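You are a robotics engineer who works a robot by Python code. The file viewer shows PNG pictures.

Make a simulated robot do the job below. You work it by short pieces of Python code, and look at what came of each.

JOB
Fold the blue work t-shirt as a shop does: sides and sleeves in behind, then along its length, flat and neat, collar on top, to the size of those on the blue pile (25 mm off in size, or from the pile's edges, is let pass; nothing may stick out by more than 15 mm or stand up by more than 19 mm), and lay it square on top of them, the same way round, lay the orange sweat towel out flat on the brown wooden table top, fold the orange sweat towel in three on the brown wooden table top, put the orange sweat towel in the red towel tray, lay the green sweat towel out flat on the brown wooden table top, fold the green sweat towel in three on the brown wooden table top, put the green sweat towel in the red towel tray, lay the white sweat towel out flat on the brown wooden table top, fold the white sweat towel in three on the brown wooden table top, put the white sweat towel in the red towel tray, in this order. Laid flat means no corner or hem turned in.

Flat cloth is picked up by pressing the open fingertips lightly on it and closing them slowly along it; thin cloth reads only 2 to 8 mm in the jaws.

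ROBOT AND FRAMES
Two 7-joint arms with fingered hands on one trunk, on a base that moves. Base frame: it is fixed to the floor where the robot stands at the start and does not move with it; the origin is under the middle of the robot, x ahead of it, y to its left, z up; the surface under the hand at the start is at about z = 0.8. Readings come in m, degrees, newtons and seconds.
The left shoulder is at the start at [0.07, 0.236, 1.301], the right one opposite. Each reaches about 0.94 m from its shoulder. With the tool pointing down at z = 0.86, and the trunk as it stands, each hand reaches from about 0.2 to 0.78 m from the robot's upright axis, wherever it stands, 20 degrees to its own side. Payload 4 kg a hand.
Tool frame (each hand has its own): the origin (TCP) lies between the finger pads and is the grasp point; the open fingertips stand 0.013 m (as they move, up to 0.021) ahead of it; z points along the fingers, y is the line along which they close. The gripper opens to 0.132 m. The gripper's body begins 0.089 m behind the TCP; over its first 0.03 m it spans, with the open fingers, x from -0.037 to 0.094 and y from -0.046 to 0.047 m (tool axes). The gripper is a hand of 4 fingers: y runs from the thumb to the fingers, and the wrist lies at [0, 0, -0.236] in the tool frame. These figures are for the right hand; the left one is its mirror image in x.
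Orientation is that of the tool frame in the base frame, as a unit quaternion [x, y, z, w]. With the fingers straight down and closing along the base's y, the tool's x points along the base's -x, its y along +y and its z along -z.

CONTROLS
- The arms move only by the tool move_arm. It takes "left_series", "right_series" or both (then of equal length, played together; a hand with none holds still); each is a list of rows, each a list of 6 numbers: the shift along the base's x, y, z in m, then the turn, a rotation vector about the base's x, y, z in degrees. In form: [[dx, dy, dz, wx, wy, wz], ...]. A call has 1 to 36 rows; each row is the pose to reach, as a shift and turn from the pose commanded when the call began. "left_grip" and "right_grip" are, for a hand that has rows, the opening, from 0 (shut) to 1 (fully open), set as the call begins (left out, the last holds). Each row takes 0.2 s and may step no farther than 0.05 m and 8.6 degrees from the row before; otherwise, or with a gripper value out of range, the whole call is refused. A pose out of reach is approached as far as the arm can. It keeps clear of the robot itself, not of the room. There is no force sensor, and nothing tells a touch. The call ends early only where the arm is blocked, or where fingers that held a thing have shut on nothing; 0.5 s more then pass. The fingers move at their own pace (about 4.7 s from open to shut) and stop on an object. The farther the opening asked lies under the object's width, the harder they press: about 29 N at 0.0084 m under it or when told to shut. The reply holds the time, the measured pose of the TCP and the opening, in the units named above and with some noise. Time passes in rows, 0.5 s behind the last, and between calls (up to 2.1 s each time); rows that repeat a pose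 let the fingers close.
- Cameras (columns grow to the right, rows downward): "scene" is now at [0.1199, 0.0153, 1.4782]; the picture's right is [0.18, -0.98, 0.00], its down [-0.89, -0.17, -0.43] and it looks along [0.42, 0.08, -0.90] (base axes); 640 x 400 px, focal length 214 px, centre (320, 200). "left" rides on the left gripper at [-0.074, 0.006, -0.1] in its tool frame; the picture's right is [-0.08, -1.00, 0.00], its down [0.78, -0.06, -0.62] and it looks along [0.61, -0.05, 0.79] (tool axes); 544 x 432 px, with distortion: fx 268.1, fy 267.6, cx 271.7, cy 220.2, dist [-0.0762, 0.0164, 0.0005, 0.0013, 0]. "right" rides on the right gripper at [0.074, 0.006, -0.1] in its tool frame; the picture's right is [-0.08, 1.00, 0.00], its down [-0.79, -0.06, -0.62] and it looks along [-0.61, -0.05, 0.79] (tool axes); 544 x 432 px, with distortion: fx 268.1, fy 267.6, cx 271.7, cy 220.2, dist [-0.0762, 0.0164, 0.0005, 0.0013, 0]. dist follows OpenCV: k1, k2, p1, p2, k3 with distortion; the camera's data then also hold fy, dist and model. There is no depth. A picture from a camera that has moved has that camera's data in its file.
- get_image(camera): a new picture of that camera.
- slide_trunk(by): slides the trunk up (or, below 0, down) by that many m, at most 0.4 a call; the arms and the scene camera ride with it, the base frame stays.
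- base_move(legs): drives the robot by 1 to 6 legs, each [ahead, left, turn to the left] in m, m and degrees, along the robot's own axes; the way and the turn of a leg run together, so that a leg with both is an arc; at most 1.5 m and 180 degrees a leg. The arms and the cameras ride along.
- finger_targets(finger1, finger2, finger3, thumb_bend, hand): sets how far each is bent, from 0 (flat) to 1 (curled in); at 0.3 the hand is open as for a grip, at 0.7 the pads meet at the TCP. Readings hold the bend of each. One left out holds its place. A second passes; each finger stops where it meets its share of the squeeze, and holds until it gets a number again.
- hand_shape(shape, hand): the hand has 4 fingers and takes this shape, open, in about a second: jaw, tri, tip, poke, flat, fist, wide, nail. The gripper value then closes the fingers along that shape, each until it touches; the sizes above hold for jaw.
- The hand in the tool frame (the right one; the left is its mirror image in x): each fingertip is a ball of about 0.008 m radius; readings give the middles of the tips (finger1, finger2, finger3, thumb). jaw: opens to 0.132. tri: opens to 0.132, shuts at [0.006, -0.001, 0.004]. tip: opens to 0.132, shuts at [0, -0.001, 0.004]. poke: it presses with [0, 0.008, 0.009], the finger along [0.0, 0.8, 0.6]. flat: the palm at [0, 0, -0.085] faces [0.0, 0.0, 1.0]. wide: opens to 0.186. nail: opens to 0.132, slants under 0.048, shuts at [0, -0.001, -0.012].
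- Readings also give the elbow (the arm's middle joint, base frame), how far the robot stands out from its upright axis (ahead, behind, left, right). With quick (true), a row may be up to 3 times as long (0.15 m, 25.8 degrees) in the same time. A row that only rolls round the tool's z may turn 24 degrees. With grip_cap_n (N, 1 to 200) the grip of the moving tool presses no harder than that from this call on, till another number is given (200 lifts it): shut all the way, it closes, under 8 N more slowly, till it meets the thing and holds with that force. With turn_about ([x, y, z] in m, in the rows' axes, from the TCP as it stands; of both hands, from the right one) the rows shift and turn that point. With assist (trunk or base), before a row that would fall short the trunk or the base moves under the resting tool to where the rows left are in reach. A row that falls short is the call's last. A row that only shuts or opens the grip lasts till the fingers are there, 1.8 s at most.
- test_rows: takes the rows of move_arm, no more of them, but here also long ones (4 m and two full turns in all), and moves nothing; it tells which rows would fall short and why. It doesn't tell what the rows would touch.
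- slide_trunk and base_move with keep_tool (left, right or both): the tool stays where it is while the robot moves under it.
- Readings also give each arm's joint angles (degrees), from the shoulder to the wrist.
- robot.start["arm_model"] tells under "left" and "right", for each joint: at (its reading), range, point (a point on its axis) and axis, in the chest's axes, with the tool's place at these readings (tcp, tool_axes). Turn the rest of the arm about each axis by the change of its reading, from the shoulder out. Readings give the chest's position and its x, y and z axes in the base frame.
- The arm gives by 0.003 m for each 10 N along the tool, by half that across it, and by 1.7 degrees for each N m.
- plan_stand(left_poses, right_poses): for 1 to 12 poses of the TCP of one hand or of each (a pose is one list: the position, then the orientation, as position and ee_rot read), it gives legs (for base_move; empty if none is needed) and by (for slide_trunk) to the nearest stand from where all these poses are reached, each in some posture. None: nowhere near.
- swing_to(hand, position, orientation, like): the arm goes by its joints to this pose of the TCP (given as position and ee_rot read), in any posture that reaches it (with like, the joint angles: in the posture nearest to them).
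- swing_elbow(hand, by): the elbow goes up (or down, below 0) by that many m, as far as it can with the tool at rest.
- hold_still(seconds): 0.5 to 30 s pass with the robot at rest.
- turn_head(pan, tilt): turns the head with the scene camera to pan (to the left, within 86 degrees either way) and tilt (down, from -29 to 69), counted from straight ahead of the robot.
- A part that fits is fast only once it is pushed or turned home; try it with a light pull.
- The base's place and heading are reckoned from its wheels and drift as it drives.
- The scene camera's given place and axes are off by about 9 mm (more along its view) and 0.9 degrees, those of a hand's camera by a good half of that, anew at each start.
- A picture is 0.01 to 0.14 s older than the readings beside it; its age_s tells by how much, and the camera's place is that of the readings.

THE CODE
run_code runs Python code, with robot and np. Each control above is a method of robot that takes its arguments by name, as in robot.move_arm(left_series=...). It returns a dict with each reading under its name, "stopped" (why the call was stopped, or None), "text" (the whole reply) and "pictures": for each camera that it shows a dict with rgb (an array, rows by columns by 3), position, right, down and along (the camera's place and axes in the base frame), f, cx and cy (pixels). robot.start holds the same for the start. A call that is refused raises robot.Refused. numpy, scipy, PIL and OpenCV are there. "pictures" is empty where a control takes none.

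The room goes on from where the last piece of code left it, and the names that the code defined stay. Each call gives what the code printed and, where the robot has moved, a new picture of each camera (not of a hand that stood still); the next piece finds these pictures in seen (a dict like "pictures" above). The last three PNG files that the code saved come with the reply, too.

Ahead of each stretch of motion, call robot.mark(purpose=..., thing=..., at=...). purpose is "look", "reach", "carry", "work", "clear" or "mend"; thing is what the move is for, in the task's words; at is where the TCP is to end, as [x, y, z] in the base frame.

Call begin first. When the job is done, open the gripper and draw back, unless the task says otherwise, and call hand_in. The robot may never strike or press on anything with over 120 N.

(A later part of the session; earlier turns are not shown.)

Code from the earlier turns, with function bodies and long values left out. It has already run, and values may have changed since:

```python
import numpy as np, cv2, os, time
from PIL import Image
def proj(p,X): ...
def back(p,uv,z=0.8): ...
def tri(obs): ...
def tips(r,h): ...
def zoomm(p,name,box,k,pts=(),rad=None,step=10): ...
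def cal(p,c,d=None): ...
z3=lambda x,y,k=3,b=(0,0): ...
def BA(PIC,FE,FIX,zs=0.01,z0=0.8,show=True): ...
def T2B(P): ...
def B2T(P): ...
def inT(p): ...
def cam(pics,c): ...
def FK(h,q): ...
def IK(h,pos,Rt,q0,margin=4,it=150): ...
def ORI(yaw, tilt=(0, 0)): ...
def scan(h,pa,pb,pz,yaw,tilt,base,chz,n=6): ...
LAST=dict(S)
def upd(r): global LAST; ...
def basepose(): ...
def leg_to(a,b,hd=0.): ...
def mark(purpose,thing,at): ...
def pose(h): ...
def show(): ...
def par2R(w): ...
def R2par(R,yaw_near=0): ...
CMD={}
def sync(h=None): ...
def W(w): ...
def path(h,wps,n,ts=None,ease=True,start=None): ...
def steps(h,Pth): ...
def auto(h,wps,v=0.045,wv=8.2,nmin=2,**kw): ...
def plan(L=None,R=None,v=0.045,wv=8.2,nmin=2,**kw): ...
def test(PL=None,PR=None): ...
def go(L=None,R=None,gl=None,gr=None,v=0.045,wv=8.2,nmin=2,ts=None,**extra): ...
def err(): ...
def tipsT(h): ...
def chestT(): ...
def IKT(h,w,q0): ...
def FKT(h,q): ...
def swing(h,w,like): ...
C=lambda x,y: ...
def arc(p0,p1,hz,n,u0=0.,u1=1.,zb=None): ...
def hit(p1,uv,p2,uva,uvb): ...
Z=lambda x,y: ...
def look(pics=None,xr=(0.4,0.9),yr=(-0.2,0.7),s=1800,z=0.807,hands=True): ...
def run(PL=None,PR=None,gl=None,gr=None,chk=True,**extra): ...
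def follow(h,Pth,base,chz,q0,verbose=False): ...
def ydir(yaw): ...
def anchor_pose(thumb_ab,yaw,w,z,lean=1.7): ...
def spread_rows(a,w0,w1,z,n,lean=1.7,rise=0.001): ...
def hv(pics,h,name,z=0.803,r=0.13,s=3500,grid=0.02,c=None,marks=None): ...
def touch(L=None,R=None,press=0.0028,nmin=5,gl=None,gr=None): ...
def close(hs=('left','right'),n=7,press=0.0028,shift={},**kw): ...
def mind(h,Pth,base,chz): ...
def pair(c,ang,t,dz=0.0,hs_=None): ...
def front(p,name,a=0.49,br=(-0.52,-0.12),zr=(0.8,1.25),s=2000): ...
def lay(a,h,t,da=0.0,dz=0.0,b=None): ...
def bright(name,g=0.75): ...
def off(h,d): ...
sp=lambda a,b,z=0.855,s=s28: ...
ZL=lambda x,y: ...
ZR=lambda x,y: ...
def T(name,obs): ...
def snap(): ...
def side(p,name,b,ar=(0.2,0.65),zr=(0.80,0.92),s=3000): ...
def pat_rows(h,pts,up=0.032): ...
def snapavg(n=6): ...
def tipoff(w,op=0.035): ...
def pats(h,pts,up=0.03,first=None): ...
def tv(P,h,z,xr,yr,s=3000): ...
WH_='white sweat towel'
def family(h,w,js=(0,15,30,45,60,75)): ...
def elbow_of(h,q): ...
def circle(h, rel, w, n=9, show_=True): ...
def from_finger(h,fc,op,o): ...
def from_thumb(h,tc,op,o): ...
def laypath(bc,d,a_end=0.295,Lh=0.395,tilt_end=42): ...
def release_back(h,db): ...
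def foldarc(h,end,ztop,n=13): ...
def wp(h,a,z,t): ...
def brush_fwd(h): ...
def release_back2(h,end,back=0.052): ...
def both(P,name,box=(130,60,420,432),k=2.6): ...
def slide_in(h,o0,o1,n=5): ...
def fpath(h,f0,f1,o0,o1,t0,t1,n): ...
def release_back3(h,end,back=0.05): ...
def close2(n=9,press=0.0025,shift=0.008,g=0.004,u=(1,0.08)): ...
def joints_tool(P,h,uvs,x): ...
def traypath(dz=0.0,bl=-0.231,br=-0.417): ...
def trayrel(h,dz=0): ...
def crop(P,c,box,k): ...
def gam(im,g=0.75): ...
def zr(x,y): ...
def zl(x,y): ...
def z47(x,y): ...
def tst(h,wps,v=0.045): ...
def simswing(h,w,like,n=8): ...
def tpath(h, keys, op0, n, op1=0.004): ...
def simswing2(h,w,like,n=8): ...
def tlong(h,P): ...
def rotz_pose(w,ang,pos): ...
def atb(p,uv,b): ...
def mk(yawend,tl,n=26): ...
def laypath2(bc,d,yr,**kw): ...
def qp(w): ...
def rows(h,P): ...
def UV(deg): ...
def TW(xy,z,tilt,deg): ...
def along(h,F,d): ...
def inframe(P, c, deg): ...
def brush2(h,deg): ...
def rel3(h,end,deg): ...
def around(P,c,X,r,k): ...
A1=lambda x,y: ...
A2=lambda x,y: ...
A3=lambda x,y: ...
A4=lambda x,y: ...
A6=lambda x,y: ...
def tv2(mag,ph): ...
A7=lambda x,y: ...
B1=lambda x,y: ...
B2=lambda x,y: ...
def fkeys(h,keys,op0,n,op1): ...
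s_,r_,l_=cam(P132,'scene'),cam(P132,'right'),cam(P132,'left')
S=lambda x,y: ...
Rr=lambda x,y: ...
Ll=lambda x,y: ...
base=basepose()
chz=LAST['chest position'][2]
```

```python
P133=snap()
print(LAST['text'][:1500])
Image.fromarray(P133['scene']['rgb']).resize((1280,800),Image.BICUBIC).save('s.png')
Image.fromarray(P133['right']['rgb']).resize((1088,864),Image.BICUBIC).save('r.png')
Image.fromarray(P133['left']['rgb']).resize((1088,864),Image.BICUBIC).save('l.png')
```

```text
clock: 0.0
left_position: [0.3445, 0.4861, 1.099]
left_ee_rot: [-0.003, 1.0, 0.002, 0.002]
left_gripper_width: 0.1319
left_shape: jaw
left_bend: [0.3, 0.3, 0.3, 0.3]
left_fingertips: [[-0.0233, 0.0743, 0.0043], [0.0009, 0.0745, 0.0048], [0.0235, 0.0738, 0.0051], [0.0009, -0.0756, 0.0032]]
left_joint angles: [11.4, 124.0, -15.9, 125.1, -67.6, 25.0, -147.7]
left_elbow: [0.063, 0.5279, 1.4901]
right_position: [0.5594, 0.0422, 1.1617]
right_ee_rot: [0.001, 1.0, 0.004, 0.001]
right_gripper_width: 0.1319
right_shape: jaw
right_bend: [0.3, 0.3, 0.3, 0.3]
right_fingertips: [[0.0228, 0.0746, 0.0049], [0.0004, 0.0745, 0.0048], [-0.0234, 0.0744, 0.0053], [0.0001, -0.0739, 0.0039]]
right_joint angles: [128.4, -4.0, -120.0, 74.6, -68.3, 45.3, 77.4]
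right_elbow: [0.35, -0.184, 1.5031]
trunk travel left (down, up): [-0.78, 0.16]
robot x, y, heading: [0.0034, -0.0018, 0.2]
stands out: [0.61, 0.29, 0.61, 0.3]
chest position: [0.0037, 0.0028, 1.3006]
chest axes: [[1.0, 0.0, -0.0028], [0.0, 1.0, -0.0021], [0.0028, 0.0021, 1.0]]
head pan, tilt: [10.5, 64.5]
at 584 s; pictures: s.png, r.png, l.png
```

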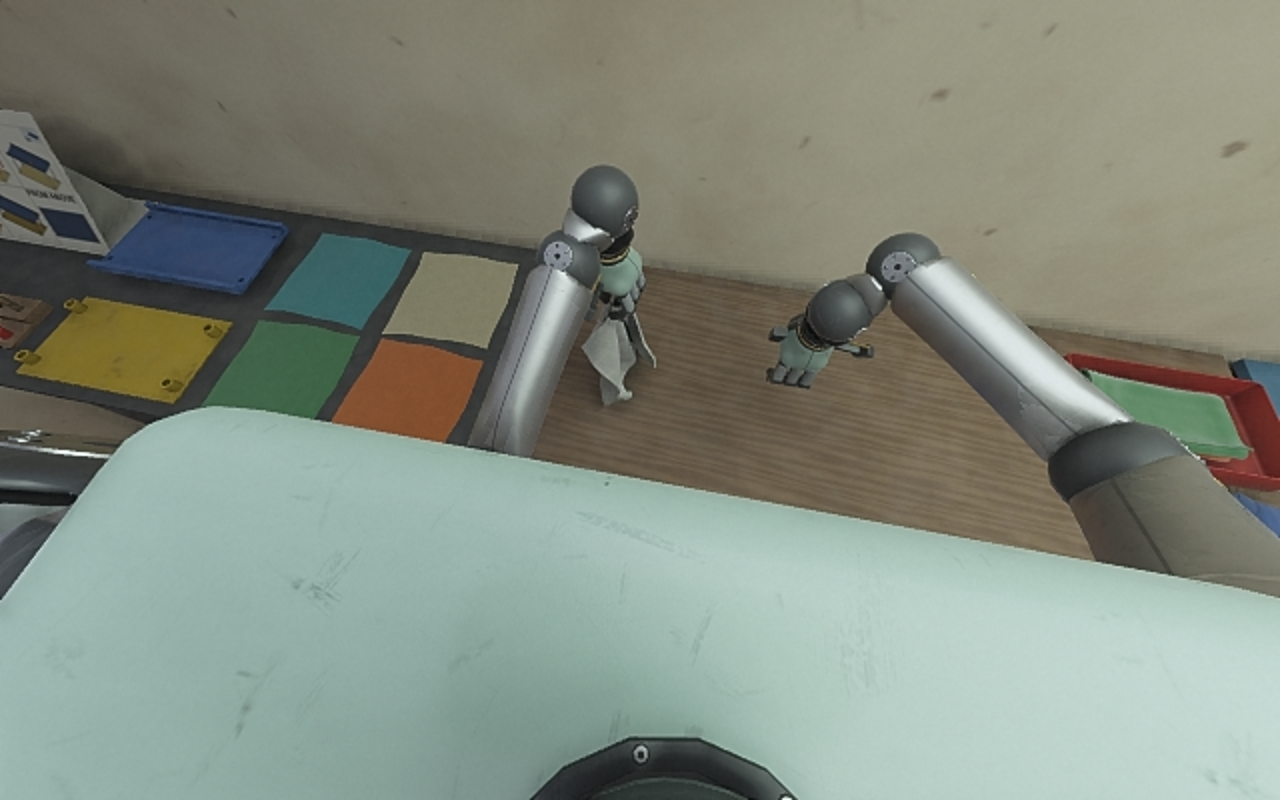

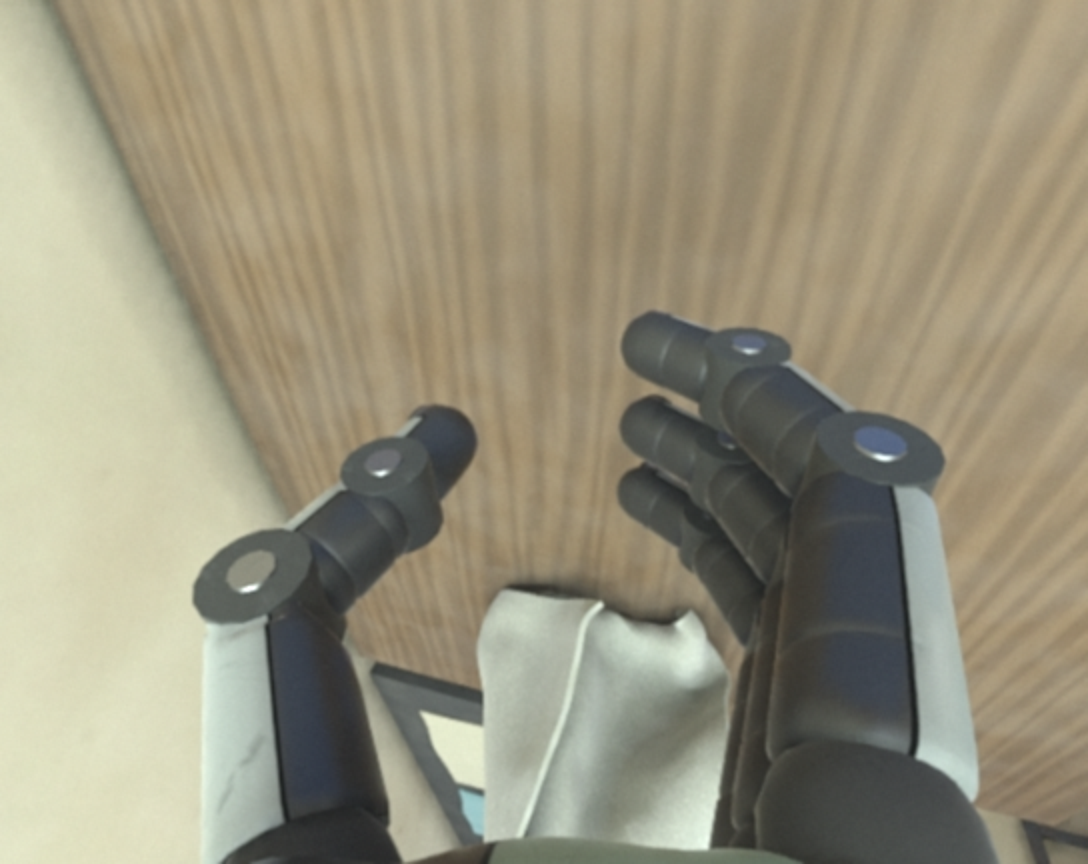

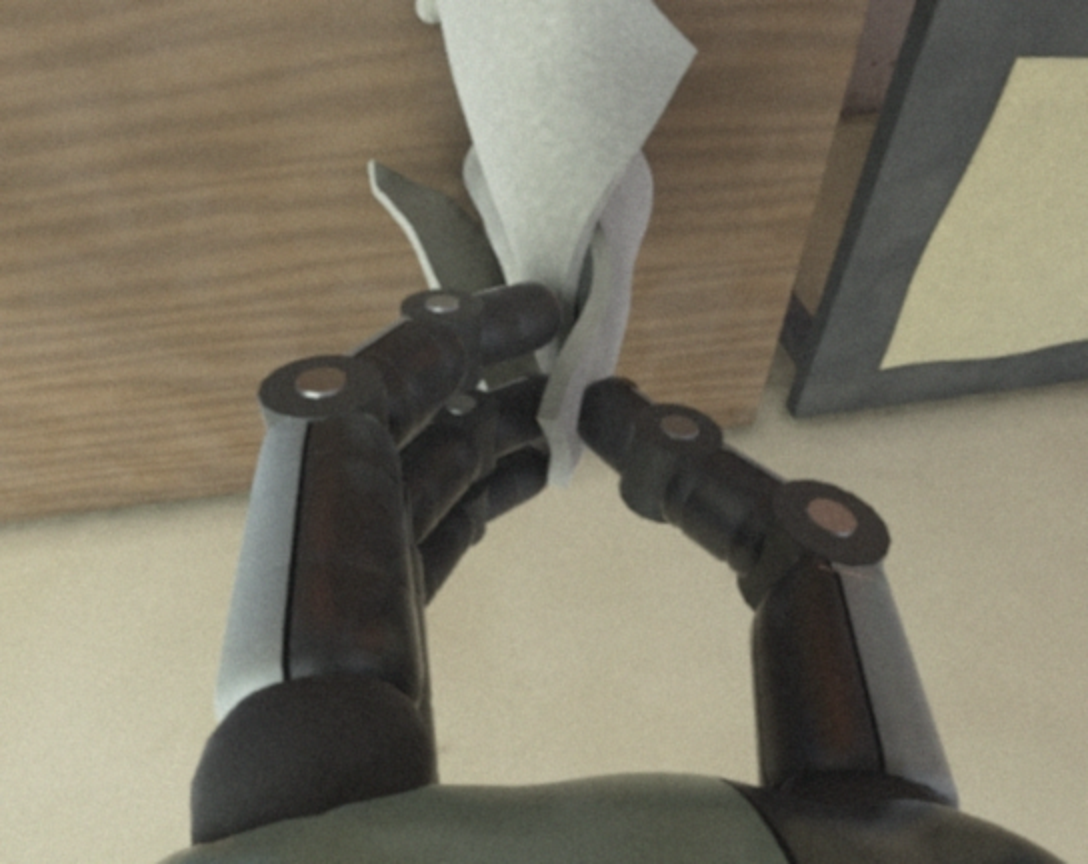

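```python
o=[50]+tv2(55,50)
Rr=par2R(W([0,0,0]+o)); print(np.round(Rr.as_matrix(),3))
W4=np.array([0.650,0.705,0.838]); pin=np.array([0.667,0.723,0.857])
zt=Rr.apply([0,0,1]); yt=Rr.apply([0,1,0])
pre=W(list(pin-0.08*zt-0.006*yt)+o); print(np.round(pre,3))
wps=[[0.615,0.59,0.94,66]+tv2(38,35),pre]
print(tst('right',wps))
print(IKT('right',pre,LAST['right_joint angles']))
print(IKT('right',W(list(pin)+o),LAST['right_joint angles']))
for c in ('scene','right','left'):
    print(c,proj(cam(P133,c),W4)*2)
```

```text
[[-0.369 -0.766  0.527]
 [-0.439  0.643  0.628]
 [-0.819 -0.    -0.574]]
[ 0.629  0.669  0.903 50.    35.353 42.132]
(10, 'every row is in reach\nright fingertips at the last pose, as now bent (base frame): [[0.437, 0.797, 0.881], [0.443, 0.809, 0.9], [0.45, 0.821, 0.918], [0.49, 0.784, 0.9]]')
(array([ 14.09729498,  25.0979624 , -48.71343978,  88.43294773,
       -17.59031437, -19.4074088 , -62.39468659]), np.float64(5.126855817894969e-05), np.float64(6.333375844231954e-05))
(array([ 21.22387161,  13.57066613, -53.49966358,  68.2011518 ,
       -13.87386479, -13.02679961, -65.83929497]), np.float64(7.768685124177427e-05), np.float64(6.026210325296104e-05))
scene [[654.96738057 367.44287321]]
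right [[603.38575149 601.23175115]]
left [[371.58070457 178.10065389]]
at 584 s; pictures: scene
```

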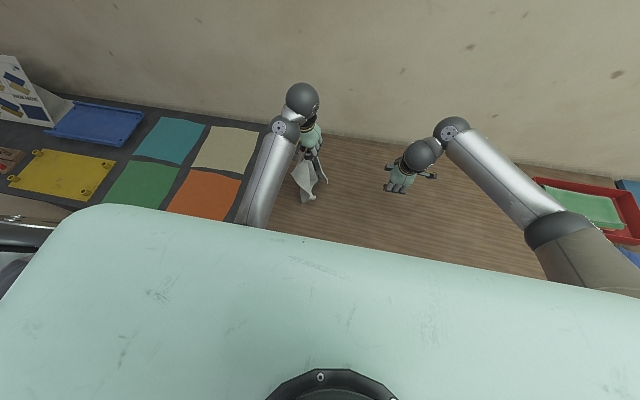

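```python
mark('reach',WH_,list(pin))
go(None,wps,gr=0.036); err()
P134=snapavg(3)
print(np.round(LAST['right_joint angles']))
pr=cam(P134,'right')
im=np.array(Image.fromarray(P134['right']['rgb']).resize((1088,864),Image.BICUBIC))
for X in [W4,pin]:
    uv=proj(pr,X)[0]*2; cv2.circle(im,(int(uv[0]),int(uv[1])),4,(255,0,0),1); print(uv/2)
Image.fromarray(im).save('r.png')
Image.fromarray(P134['left']['rgb']).resize((1088,864),Image.BICUBIC).save('l.png')
Image.fromarray(around(P134,'scene',np.array([0.63,0.74,0.92]),0.16,900)).save('s.png')
```

```text
left meas-cmd mm [ 0.1  1.  -0.4] deg [ 0.2 -0.3 -0.1] w 0.0171 bend [0.66, 0.69, 0.67, 0.7]
right meas-cmd mm [-0.   1.4 -0.1] deg [-0.1  0.3 -0.1] w 0.0339 bend [0.59, 0.59, 0.59, 0.6]
[ 20.  29. -58.  89. -13. -18. -56.]
[278.29936245 117.36260111]
[278.27003533 155.19269517]
scene [0.2  0.66 1.63] (267, 125, 369, 227) 8.82
at 586 s; pictures: scene, right, r.png, l.png, s.png
```

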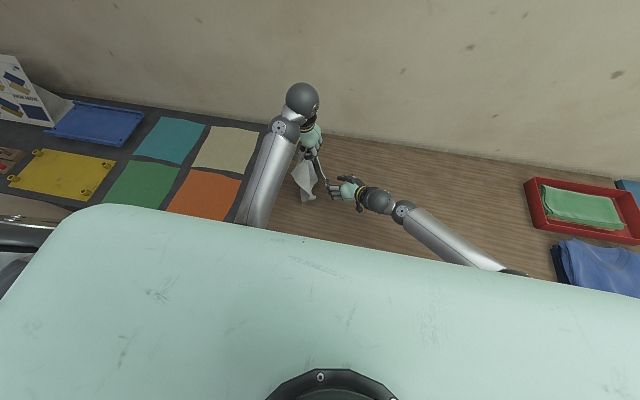

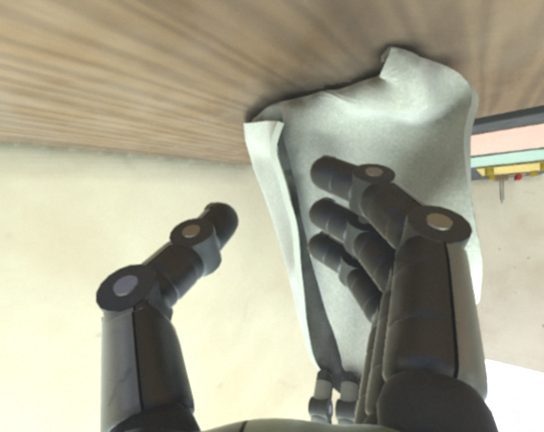

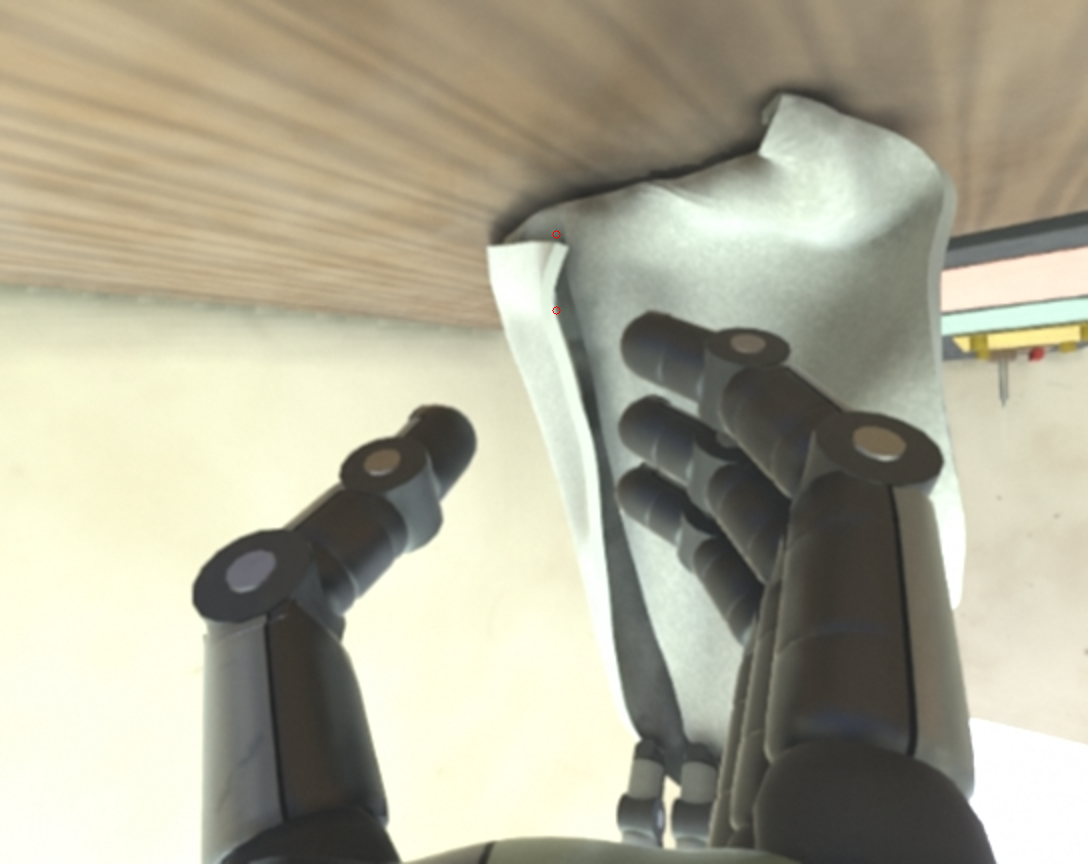

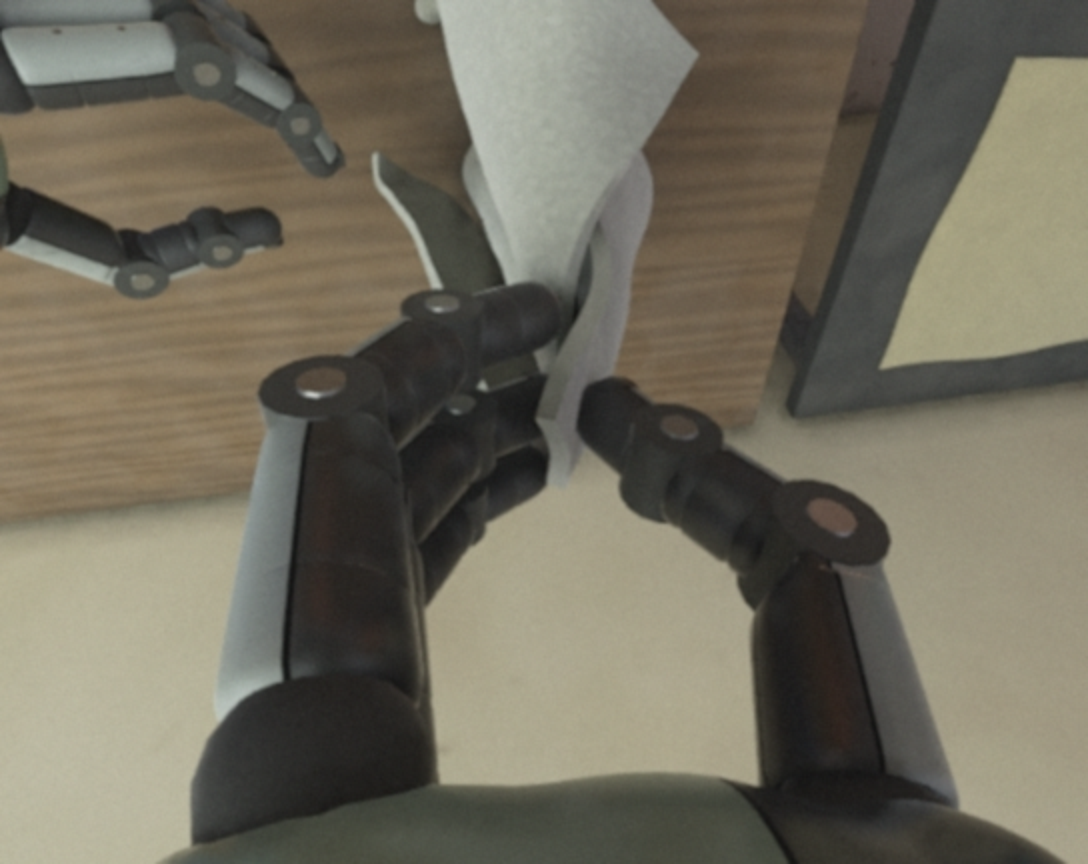

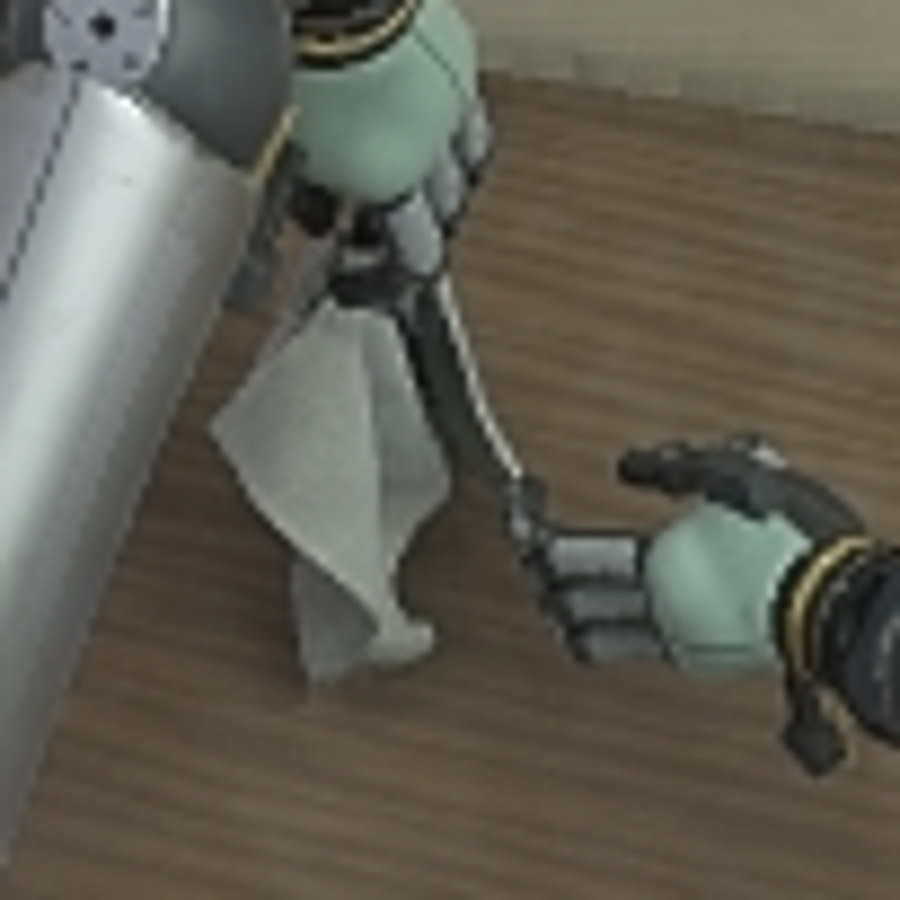

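```python
pl=cam(P134,'left'); pr=cam(P134,'right')
T('W4',[(pl,np.array([375,155])/2),(pr,np.array([563,245])/2)])
# short hem points in right picture against left picture's hem
for uv,(a,b) in [((549,285),((374,160),(380,190))),((557,330),((380,190),(410,230))),((577,400),((410,230),(432,285))),((590,460),((410,230),(432,285)))]:
    X=hit(pr,np.array(uv)/2,pl,np.array(a)/2,np.array(b)/2); print('short',np.round(X,4),np.round(proj(pl,X)[0]*2))
for uv,(a,b) in [((530,243),((385,157),(460,200))),((510,245),((385,157),(460,200))),((492,247),((385,157),(460,200)))]:
    X=hit(pr,np.array(uv)/2,pl,np.array(a)/2,np.array(b)/2); print('long',np.round(X,4),np.round(proj(pl,X)[0]*2))
print(np.round(tipsT('right'),4)); print(np.round(proj(pl,tipsT('right'))*2))
Image.fromarray(P134['right']['rgb']).crop((220,90,340,210)).resize((960,960),Image.BICUBIC).save('r.png')
Image.fromarray(P134['left']['rgb']).crop((120,40,260,180)).resize((980,980),Image.BICUBIC).save('l.png')
```

```text
W4 [0.6429 0.7077 0.8398] [[-1.7, 5.5], [8.4, -4.3]]
short [0.6589 0.7104 0.8513] [383. 203.]
short [0.6665 0.7222 0.8642] [406. 224.]
short [0.6647 0.7296 0.8896] [415. 242.]
short [0.6645 0.7356 0.9123] [423. 264.]
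long [0.9181 0.9768 0.716 ] [723. 356.]
long [1.5506 1.57   0.4372] [892. 461.]
long [-1.9506 -1.7147  1.9798] [-20000. -20000.]
[[0.6032 0.681  0.8815]
 [0.6127 0.6899 0.9003]
 [0.6214 0.7017 0.9178]
 [0.6513 0.6554 0.9006]]
[[269. 119.]
 [287. 154.]
 [314. 187.]
 [251. 251.]]
at 586 s; pictures: r.png, l.png
```

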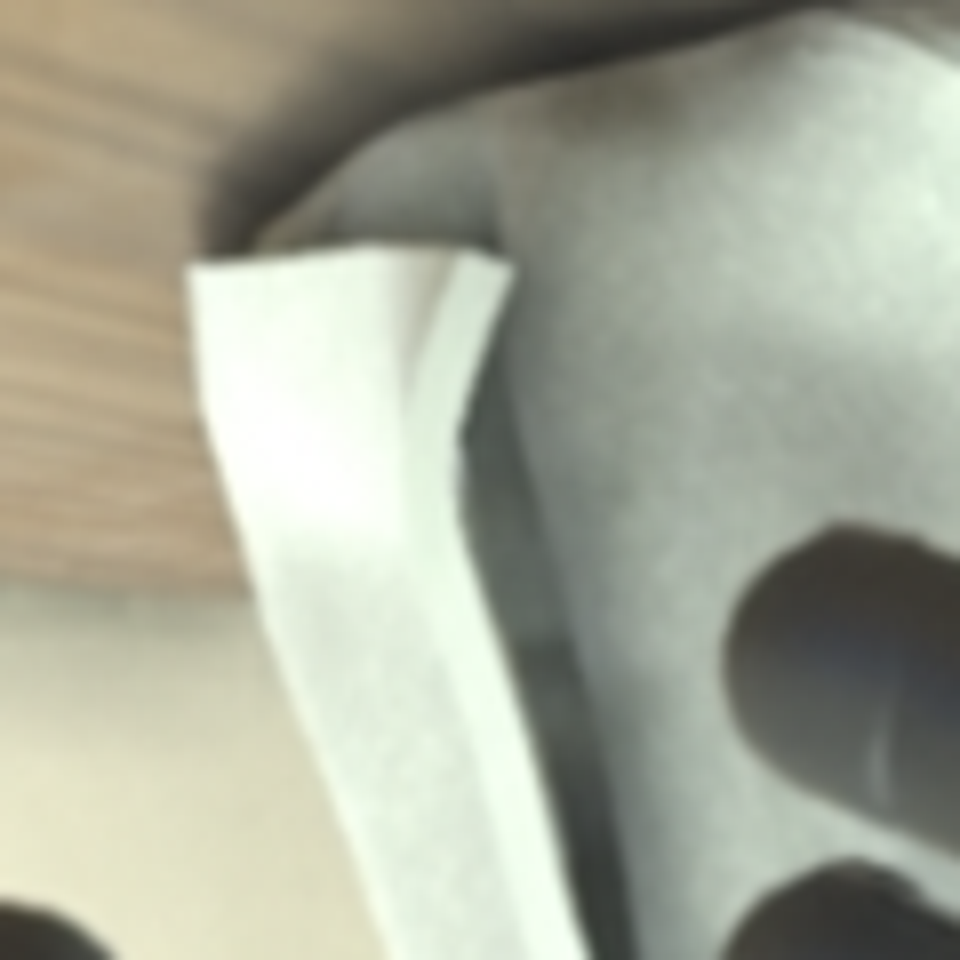

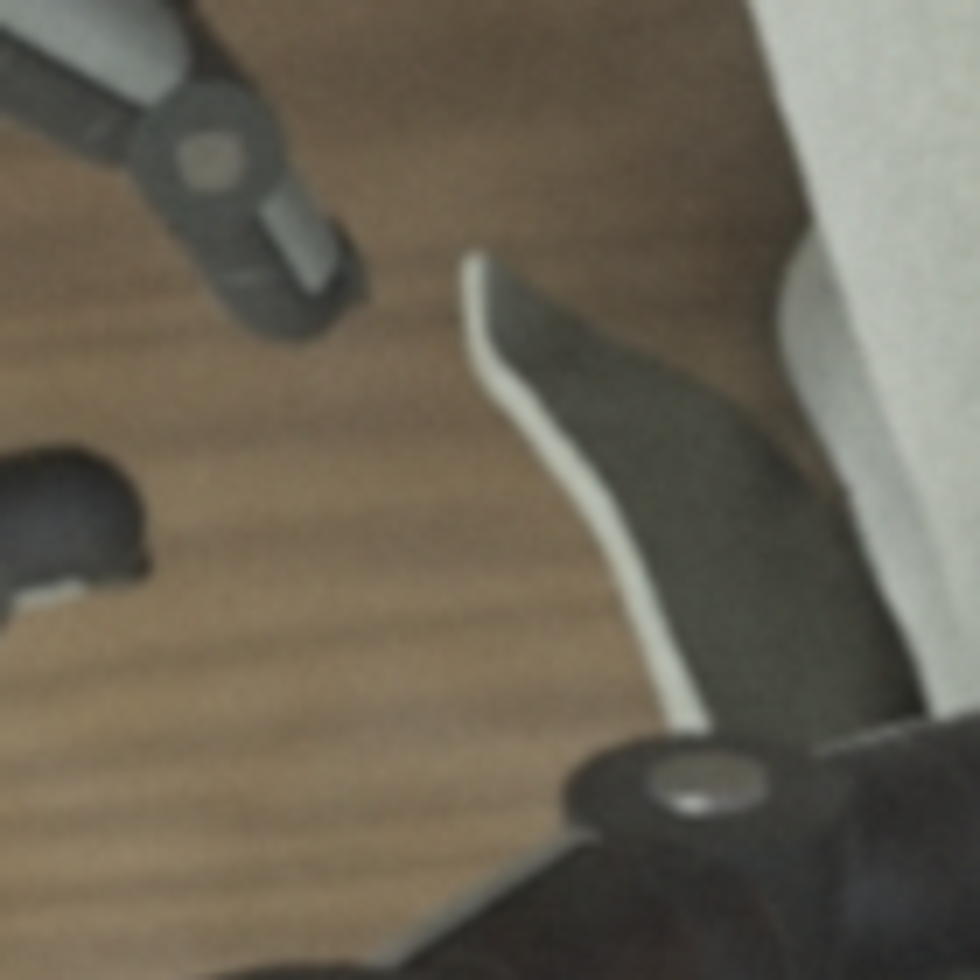

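```python
dl=np.array([-10,25])
T('W4',[(pl,(np.array([375,155])+dl)/2),(pr,np.array([563,245])/2)])
X4=tri([(pl,(np.array([375,155])+dl)/2),(pr,np.array([563,245])/2)])[0]
def inTool(h,X):
    w=CMD[h]; return par2R(w).inv().apply(np.array(X)-pose(h)[0])
print('W4 tool',np.round(inTool('right',X4),4))
for uv,(a,b) in [((549,285),((374,160),(380,190))),((557,330),((380,190),(410,230))),((577,400),((410,230),(432,285))),((590,460),((410,230),(432,285)))]:
    X=hit(pr,np.array(uv)/2,pl,(np.array(a)+dl)/2,(np.array(b)+dl)/2); print('short',np.round(X,4),np.round(proj(pl,X)[0]*2-dl),np.round(inTool('right',X),4))
for uvl in [(400,170),(430,186),(455,200)]:
    X=hit(pl,(np.array(uvl)+dl)/2,pr,np.array([560,243])/2,np.array([492,246])/2); print('long',np.round(X,4),np.round(proj(pr,X)[0]*2),np.round(inTool('right',X),4))
print(np.round(proj(pr,tipsT('right'))*2))
```

```text
W4 [0.6475 0.7034 0.8428] [[0.3, -1.0], [-1.6, 0.9]]
W4 tool [0.028  0.0074 0.0647]
short [0.6529 0.7036 0.8536] [376. 171.] [0.0171 0.0034 0.0615]
short [0.6509 0.7041 0.8681] [372. 179.] [0.0057 0.0053 0.0524]
short [0.6566 0.7196 0.8899] [400. 205.] [-0.0211  0.0109  0.0526]
short [0.6569 0.7258 0.9112] [408. 226.] [-0.0414  0.0146  0.0444]
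long [0.6608 0.7121 0.8366] [546. 244.] [0.0243 0.0028 0.0807]
long [0.675  0.7251 0.8304] [541. 244.] [0.0185 0.0003 0.0998]
long [0.6881 0.7367 0.8248] [536. 244.] [ 0.0131 -0.0023  0.1173]
[[651. 350.]
 [640. 433.]
 [639. 494.]
 [433. 443.]]
at 586 s; pictures: none, as the robot has not moved
```

```python
Rr=par2R(CMD['right'])
tg=CMD['right'].copy(); tg[:3]=pose('right')[0]+Rr.apply([0.002,0.005,0.072]); print(np.round(tg,4))
mark('reach',WH_,list(tg[:3]))
go(None,[tg],v=0.03)
P135=snap()
run(None,np.array([tg]*7),gr=0); err()
P136=snapavg(3)
Image.fromarray(np.hstack([P135['right']['rgb'][90:400,150:400],P136['right']['rgb'][90:400,150:400]])).resize((1500,930),Image.BICUBIC).save('r.png')
Image.fromarray(P136['left']['rgb']).resize((1088,864),Image.BICUBIC).save('l.png')
```

```text
[ 0.6628  0.7179  0.8599 50.     35.3533 42.1324]
left meas-cmd mm [-0.2  1.1 -0.7] deg [ 0.3 -0.2 -0.1] w 0.0171 bend [0.66, 0.69, 0.67, 0.7]
right meas-cmd mm [-0.1  0.8 -0.6] deg [-0.1  0.3  0.1] w 0.0 bend [0.77, 0.67, 0.77, 0.7]
at 592 s; pictures: scene, right, r.png, l.png
```

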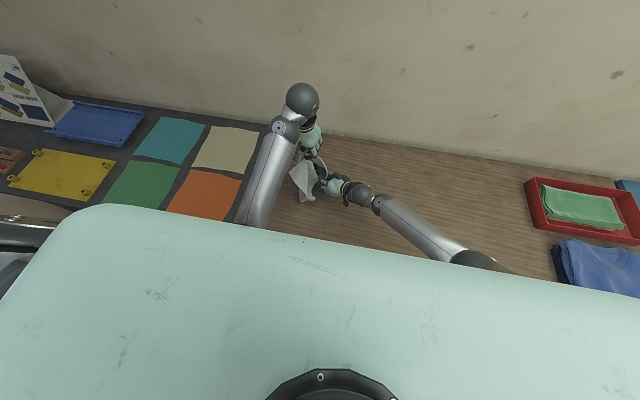

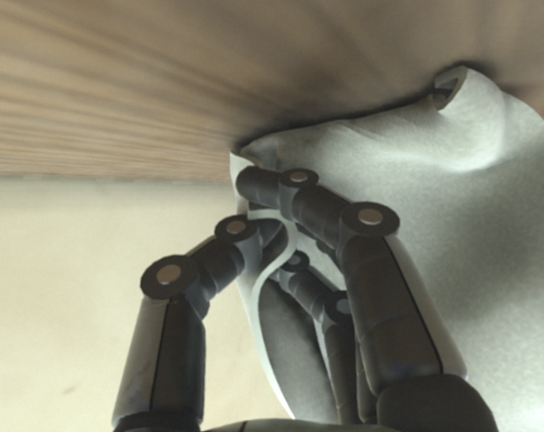

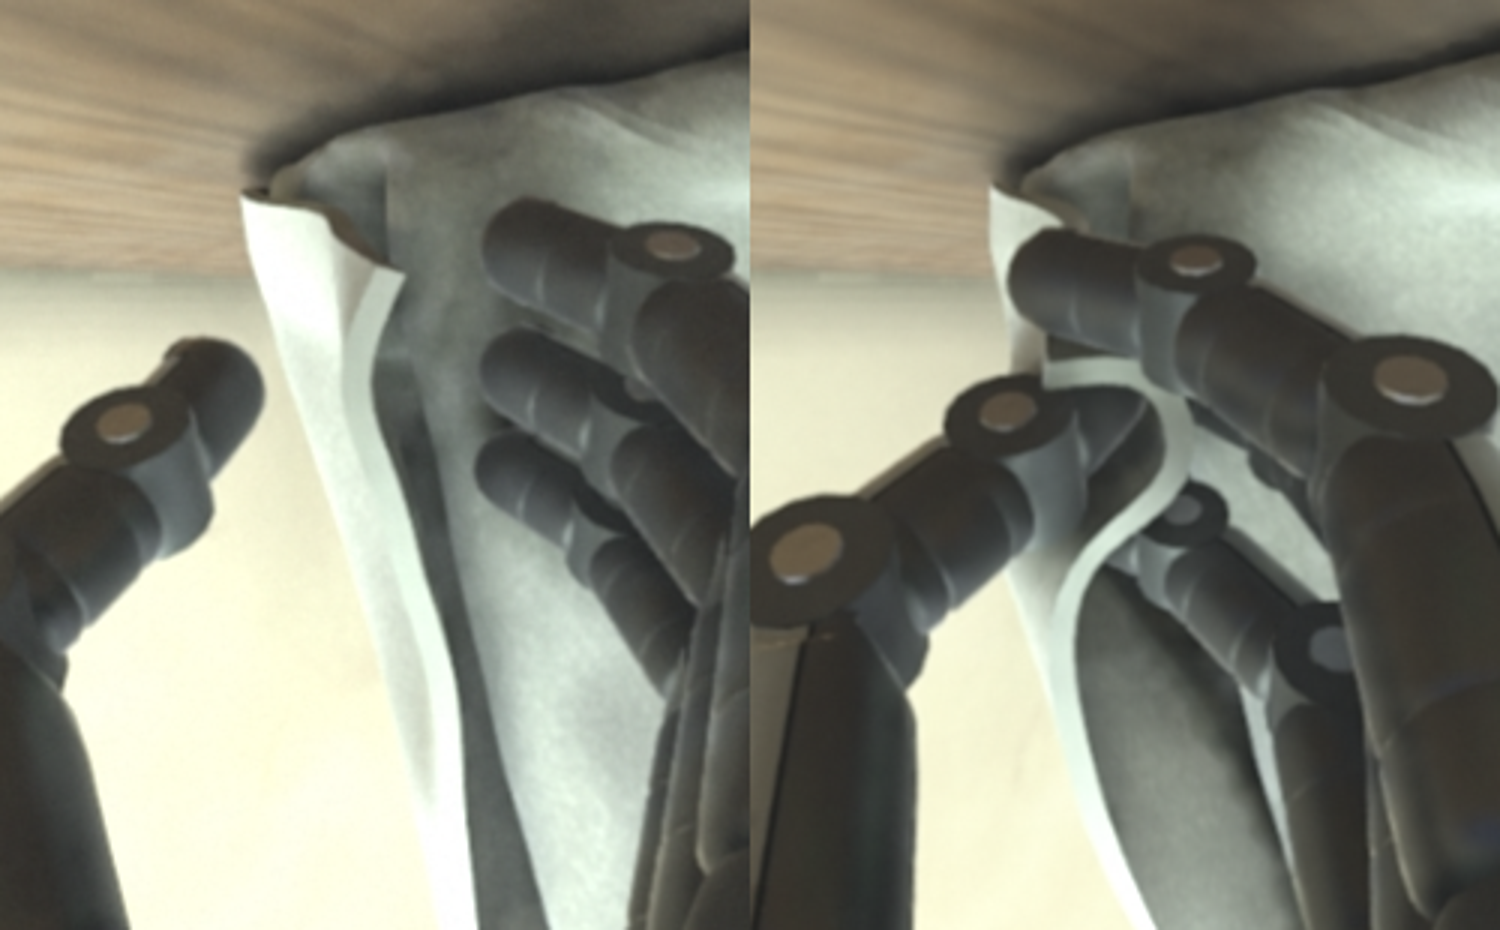

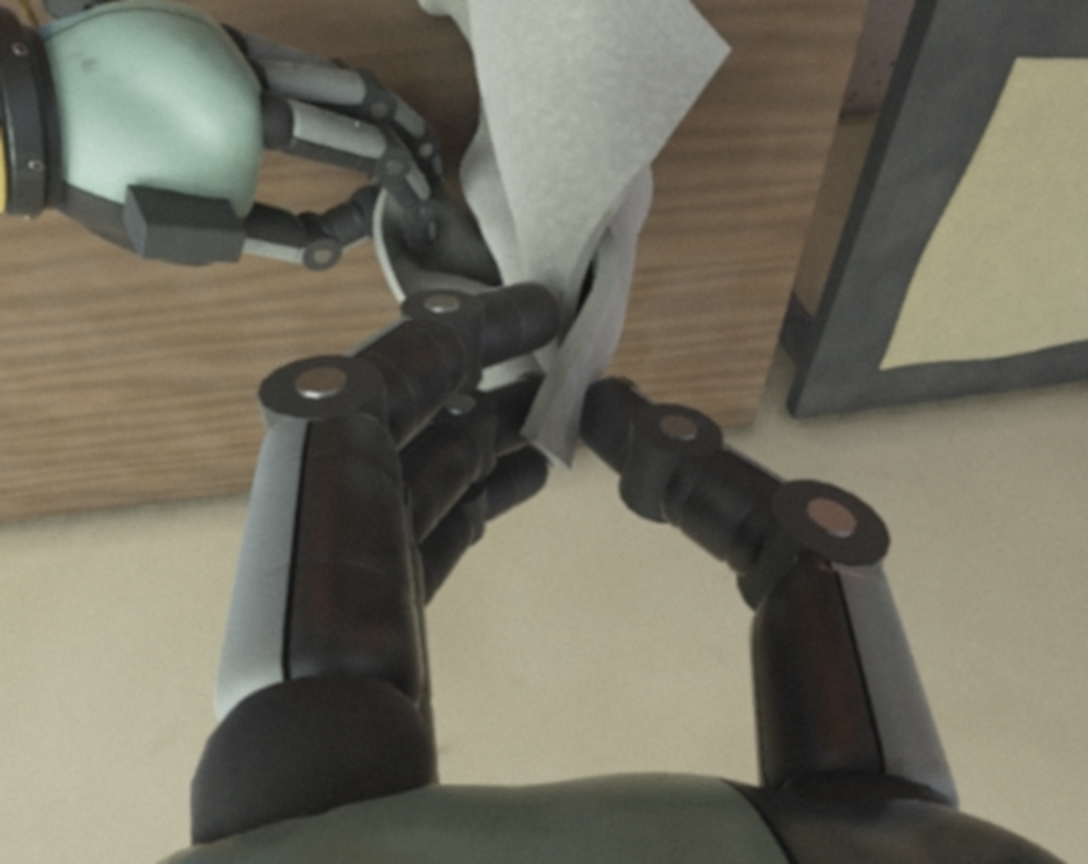

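```python
def trial(L,R,v=0.045,ts=None):
    PL,PR=plan(L,R,v=v,ts=ts)
    d=np.linalg.norm(PL[:,:3]-PR[:,:3],axis=1)
    idx=np.unique(np.round(np.linspace(0,len(PL)-1,min(len(PL),36))).astype(int))
    t=robot.test_rows(left_series=rows('left',PL[idx]),right_series=rows('right',PR[idx]))['text']
    print(len(PL),'dist',np.round(d,3)); print(t[:400])
    for h,P in(('left',PL),('right',PR)):
        q=np.array(LAST[h+'_joint angles'],float); out=[]
        for w in P:
            q,e,er=IKT(h,w,q); out.append(np.r_[np.round(q),round(e*1000,1)])
        print(h); print(np.array(out)[[len(P)//4,len(P)//2,3*len(P)//4,-1]])
    return PL,PR
np.set_printoptions(suppress=True,linewidth=160)
L=[[0.63,0.75,1.06,140,24,-18],[0.61,0.61,1.03,105,17,-63]]
R=[[0.63,0.57,1.04,72,40,18],[0.61,0.55,1.245,95,22,-15]]
PL,PR=trial(L,R,ts=[0.5,1])
print(robot.start['arm_model']['left'] if False else '')
print([j['range'] for j in robot.start['arm_model']['left']['joints']] if 'joints' in robot.start['arm_model']['left'] else robot.start['arm_model']['left'].keys())
```

```text
14 dist [0.201 0.197 0.194 0.192 0.191 0.188 0.181 0.173 0.166 0.166 0.173 0.188 0.206 0.223]
left hand would fall short: row 7, 8, 9, 10, 11, 12, 13, 14 (row 7: the arm would meet the robot's body; short by 0.004 m and 3.0 degrees; another posture of the arm reaches the last pose; with assist the robot looks for a place from which the rows are in reach)
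left fingertips at the last pose, as now bent (base frame): [[0.443, 0.728, 1.006], [0.451, 0.723, 1.028], [0.454, 0.712, 1.048], [0.467,
left
[[    8.     -7.     -6.    114.    -15.   -103.    -95.      0. ]
 [    5.    -19.     -3.    115.     34.    -97.   -168.     29.2]
 [    5.    -19.    -12.    112.     32.    -99.   -168.  14814.8]
 [    1.    -19.    -21.    112.     32.    -93.   -168.  28864.2]]
right
[[  24.    35.   -61.   100.   -11.   -33.   -65.     0. ]
 [  36.    37.   -52.   121.   -64.   -63.   -38.     0.1]
 [ 106.    23.  -108.   122.   -80.   -24.    12.     0. ]
 [ 124.    11.  -114.   113.   -80.     5.     1.     0. ]]

dict_keys(['at', 'range', 'point', 'axis', 'slides', 'tcp', 'tool_axes'])
at 592 s; pictures: scene
```

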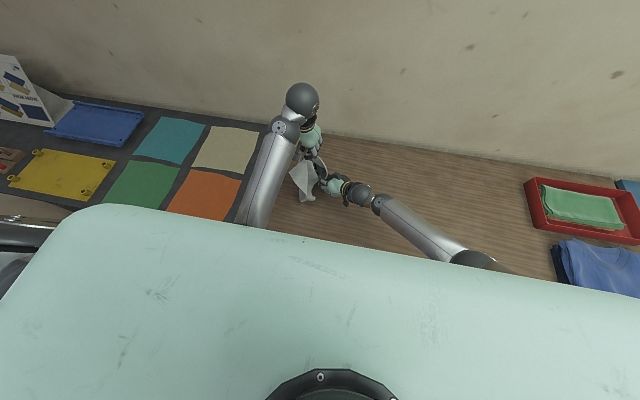

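```python
print(np.round(robot.start['arm_model']['left']['range'])); print(np.round(robot.start['arm_model']['right']['range']))
print(B2T(np.array(LAST['left_elbow'])),B2T(np.array(LAST['right_elbow'])),chestT()[0])
```

```text
[[ -66.  170.]
 [ -23.  147.]
 [-147.  147.]
 [   2.  144.]
 [ -84.   84.]
 [-115.  115.]
 [-172.  172.]]
[[ -66.  170.]
 [ -23.  147.]
 [-147.  147.]
 [   2.  144.]
 [ -84.   84.]
 [-115.  115.]
 [-172.  172.]]
[0.28044313 0.86120825 1.123     ] [0.3100464  0.33332218 1.1441    ] [0.09178695 0.64554721 1.448     ]
at 592 s; pictures: none, as the robot has not moved
```

```python
c0=chestT()[0]
for w in ([0.635,0.79,1.05,170,10,4],[0.63,0.75,1.06,140,24,-18],[0.61,0.61,1.03,105,17,-63],[0.63,0.72,1.03,105,17,-63]):
    print(w); circle('left',np.array(w[:3])-c0,w[3:])
```

```text
[0.635, 0.79, 1.05, 170, 10, 4]
0 0.0 [  16   -4   -9  105  -18 -113  -74] elb [ 0.19  0.2  -0.32]
15 0.0 [  20    8  -26  105   20 -113  -94] elb [ 0.21  0.27 -0.31]
30 4.8 [  26   15  -40  103   45 -115 -107] elb [ 0.24  0.3  -0.3 ]
45 15.4 [  28   18  -46  103   55 -115 -110] elb [ 0.25  0.32 -0.29]
60 26.3 [  30   20  -51  104   62 -115 -113] elb [ 0.25  0.33 -0.28]
75 19.0 [ 75  33 -85  98 -84 -24  53] elb [ 0.37  0.39 -0.08]
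90 7.9 [ 78  31 -89  97 -84 -22  55] elb [ 0.37  0.39 -0.06]
105 0.0 [ 83  30 -97  97 -81 -18  57] elb [ 0.38  0.38 -0.04]
120 0.0 [  95   27 -114  100  -68   -9   62] elb [0.39 0.36 0.02]
135 0.0 [ 106   20 -131  102  -55   -2   68] elb [0.39 0.33 0.07]
[0.63, 0.75, 1.06, 140, 24, -18]
0 0.3 [  11   -1  -22  113   68 -102 -172] elb [ 0.16  0.22 -0.33]
15 7.3 [  17    7  -31  111   80 -106 -172] elb [ 0.19  0.26 -0.32]
30 15.1 [  19   10  -35  110   84 -109 -172] elb [ 0.21  0.28 -0.32]
45 6.0 [ 30  31 -31 111 -84 -46  -3] elb [ 0.24  0.4  -0.25]
60 0.0 [ 37  36 -41 111 -80 -42   2] elb [ 0.26  0.42 -0.22]
75 0.0 [ 50  43 -60 113 -69 -36   7] elb [ 0.28  0.45 -0.16]
90 0.0 [ 67  47 -82 114 -57 -30  13] elb [ 0.31  0.46 -0.1 ]
105 0.0 [  85   45 -106  115  -45  -25   19] elb [ 0.33  0.46 -0.03]
120 0.0 [ 100   39 -127  116  -33  -22   26] elb [0.35 0.43 0.03]
135 0.0 [ 111   30 -144  116  -20  -19   33] elb [0.37 0.39 0.09]
[0.61, 0.61, 1.03, 105, 17, -63]
0 1.2 [ 11  -3   6  87 -84 -29 -82] elb [ 0.17  0.22 -0.33]
15 0.0 [ 12   7  -6  89 -75 -20 -77] elb [ 0.17  0.27 -0.33]
30 0.0 [ 14  17 -19  91 -64 -11 -71] elb [ 0.18  0.33 -0.32]
45 0.0 [ 19  27 -33  94 -52  -4 -63] elb [ 0.2   0.38 -0.29]
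60 0.0 [ 28  35 -51  95 -38   2 -55] elb [ 0.22  0.41 -0.25]
75 0.0 [ 41  41 -72  97 -23   7 -46] elb [ 0.26  0.44 -0.21]
90 0.0 [ 56  42 -96  97  -7   9 -36] elb [ 0.3   0.44 -0.15]
105 0.0 [  71   39 -119   97    9    9  -26] elb [ 0.33  0.43 -0.11]
120 0.0 [  82   32 -138   97   25    6  -16] elb [ 0.37  0.4  -0.06]
135 6.0 [  87   27 -147   96   32    4  -11] elb [ 0.38  0.37 -0.04]
[0.63, 0.72, 1.03, 105, 17, -63]
0 18.3 [ 13  12   7  85 -84 -16 -81] elb [ 0.17  0.31 -0.32]
15 7.2 [ 14  14   4  83 -84 -13 -80] elb [ 0.18  0.32 -0.32]
30 0.0 [ 15  19  -2  83 -80  -8 -77] elb [ 0.18  0.34 -0.31]
45 0.0 [ 17  29 -16  87 -68   2 -72] elb [ 0.18  0.39 -0.29]
60 0.0 [ 21  39 -32  89 -54  11 -64] elb [ 0.19  0.44 -0.25]
75 0.0 [ 31  47 -52  92 -38  17 -55] elb [ 0.21  0.47 -0.21]
90 0.0 [ 47  52 -78  93 -20  21 -44] elb [ 0.24  0.49 -0.16]
105 0.0 [  65   52 -108   94   -1   23  -33] elb [ 0.28  0.49 -0.11]
120 0.0 [  80   46 -133   94   18   22  -22] elb [ 0.32  0.47 -0.06]
135 4.1 [  87   40 -147   93   31   19  -15] elb [ 0.34  0.44 -0.04]
at 592 s; pictures: none, as the robot has not moved
```

```python
L=[[0.65,0.76,1.04,160,45,-10],[0.64,0.66,1.02,135]+tv2(68,-45)]
R=[[0.64,0.58,1.03,80,40,15],[0.675,0.612,1.235,125]+tv2(30,-20)]
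PL,PR=trial(L,R,ts=[0.5,1])
L=[[0.65,0.76,1.04,160,45,-10],[0.64,0.66,1.02,125]+tv2(68,-55)]
R=[[0.64,0.58,1.03,80,40,15],[0.665,0.606,1.235,120]+tv2(30,-20)]
PL,PR=trial(L,R,ts=[0.5,1])
```

```text
17 dist [0.2   0.196 0.193 0.192 0.191 0.191 0.189 0.184 0.177 0.17  0.167 0.167 0.173 0.182 0.195 0.209 0.223]
every row is in reach
left fingertips at the last pose, as now bent (base frame): [[0.466, 0.776, 0.996], [0.474, 0.775, 1.018], [0.482, 0.768, 1.038], [0.483, 0.792, 1.019]]
right fingertips at the last pose, as now bent (base frame): [[0.54, 0.738, 1.246], [0.518, 0.738, 1.225], [0.513, 0.77, 1.228], [0.527, 0.751, 1.233]]
left
[[  5.  11. -20. 117. -14. -86. -67.   0.]
 [  1.  21. -25. 118. -11. -63. -64.   0.]
 [ -1.  22. -22. 113. -24. -41. -62.   0.]
 [ -1.  21. -24. 105. -26. -19. -69.   0.]]
right
[[  25.   35.  -63.  100.  -10.  -37.  -68.    0.]
 [  33.   36.  -55.  116.  -44.  -63.  -63.    0.]
 [  97.   20. -103.  113.  -80.  -33.  -12.    0.]
 [ 116.    6. -110.   99.  -80.   -5.  -34.    0.]]
16 dist [0.2   0.195 0.192 0.191 0.191 0.19  0.187 0.181 0.173 0.168 0.167 0.172 0.181 0.194 0.209 0.223]
every row is in reach
left fingertips at the last pose, as now bent (base frame): [[0.464, 0.778, 0.996], [0.472, 0.776, 1.018], [0.479, 0.767, 1.038], [0.484, 0.791, 1.019]]
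right fingertips at the last pose, as now bent (base frame): [[0.531, 0.728, 1.246], [0.509, 0.731, 1.225], [0.506, 0.763, 1.229], [0.518, 0.743, 1.233]]
left
[[  6.  15. -23. 117. -12. -83. -63.   0.]
 [  1.  22. -24. 118. -18. -61. -60.   0.]
 [  2.  23. -20. 109. -36. -33. -59.   0.]
 [  4.  23. -21. 100. -40. -12. -67.   0.]]
right
[[  25.    36.   -63.   102.   -11.   -39.   -69.     0. ]
 [  34.    32.   -51.   116.   -58.   -67.   -56.     0.1]
 [ 104.    17.  -106.   112.   -80.   -26.   -12.     0. ]
 [ 117.     7.  -111.   102.   -80.    -5.   -27.     0. ]]
at 592 s; pictures: scene
```

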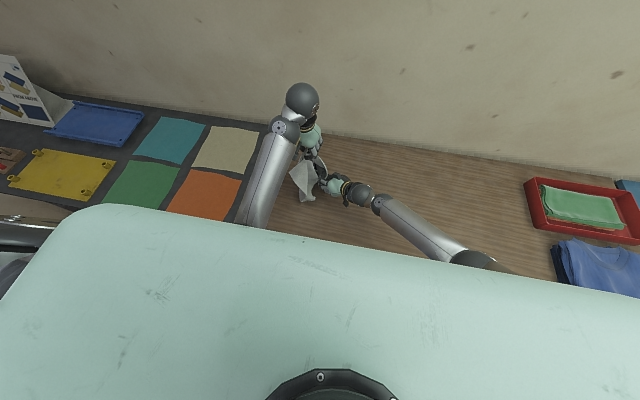

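```python
L=[[0.65,0.76,1.04,160,45,-10],[0.64,0.66,1.02,128]+tv2(68,-52)]
R=[[0.635,0.58,1.03,80,42,15],[0.662,0.606,1.233,118]+tv2(40,-15)]
PL,PR=trial(L,R,ts=[0.5,1])
mark('work',WH_,[0.662,0.606,1.233])
run(PL,PR); err()
print(np.round(LAST['left_joint angles']),np.round(LAST['right_joint angles']))
P137=snapavg(3)
Image.fromarray(P137['right']['rgb']).resize((1088,864),Image.BICUBIC).save('r.png')
Image.fromarray(P137['left']['rgb']).resize((1088,864),Image.BICUBIC).save('l.png')
Image.fromarray(around(P137,'scene',np.array([0.64,0.63,1.03]),0.2,900)).save('s.png')
```

```text
15 dist [0.199 0.195 0.192 0.191 0.191 0.19  0.185 0.176 0.17  0.167 0.169 0.178 0.191 0.206 0.221]
every row is in reach
left fingertips at the last pose, as now bent (base frame): [[0.464, 0.777, 0.996], [0.473, 0.776, 1.018], [0.48, 0.768, 1.038], [0.483, 0.792, 1.019]]
right fingertips at the last pose, as now bent (base frame): [[0.526, 0.726, 1.246], [0.508, 0.731, 1.222], [0.505, 0.763, 1.227], [0.516, 0.742, 1.232]]
left
[[  6.  11. -20. 116. -14. -88. -66.   0.]
 [  2.  22. -25. 118. -14. -63. -61.   0.]
 [  1.  22. -20. 111. -34. -36. -59.   0.]
 [  2.  22. -21. 101. -36. -14. -68.   0.]]
right
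[[  24.    34.   -63.    98.    -8.   -35.   -69.     0. ]
 [  31.    37.   -56.   118.   -34.   -65.   -71.     0. ]
 [  17.    -8.   -17.   119.   -62.  -108.  -122.     0. ]
 [  38.    11.   -47.   118.    -0.  -111.  -164.  7983.9]]
left meas-cmd mm [0.4 1.2 4. ] deg [-0.7 -0.4 -0.2] w 0.0168 bend [0.66, 0.69, 0.67, 0.7]
right meas-cmd mm [-0.5  1.8 -2.8] deg [-0.5  0.2  0. ] w 0.0 bend [0.78, 0.65, 0.75, 0.7]
[  3.  23. -22. 102. -35. -14. -67.] [ 124.    2. -119.  111.  -74.  -12.  -12.]
scene [0.2  0.66 1.63] (280, 90, 422, 232) 6.34
at 598 s; pictures: scene, right, left, r.png, l.png, s.png
```

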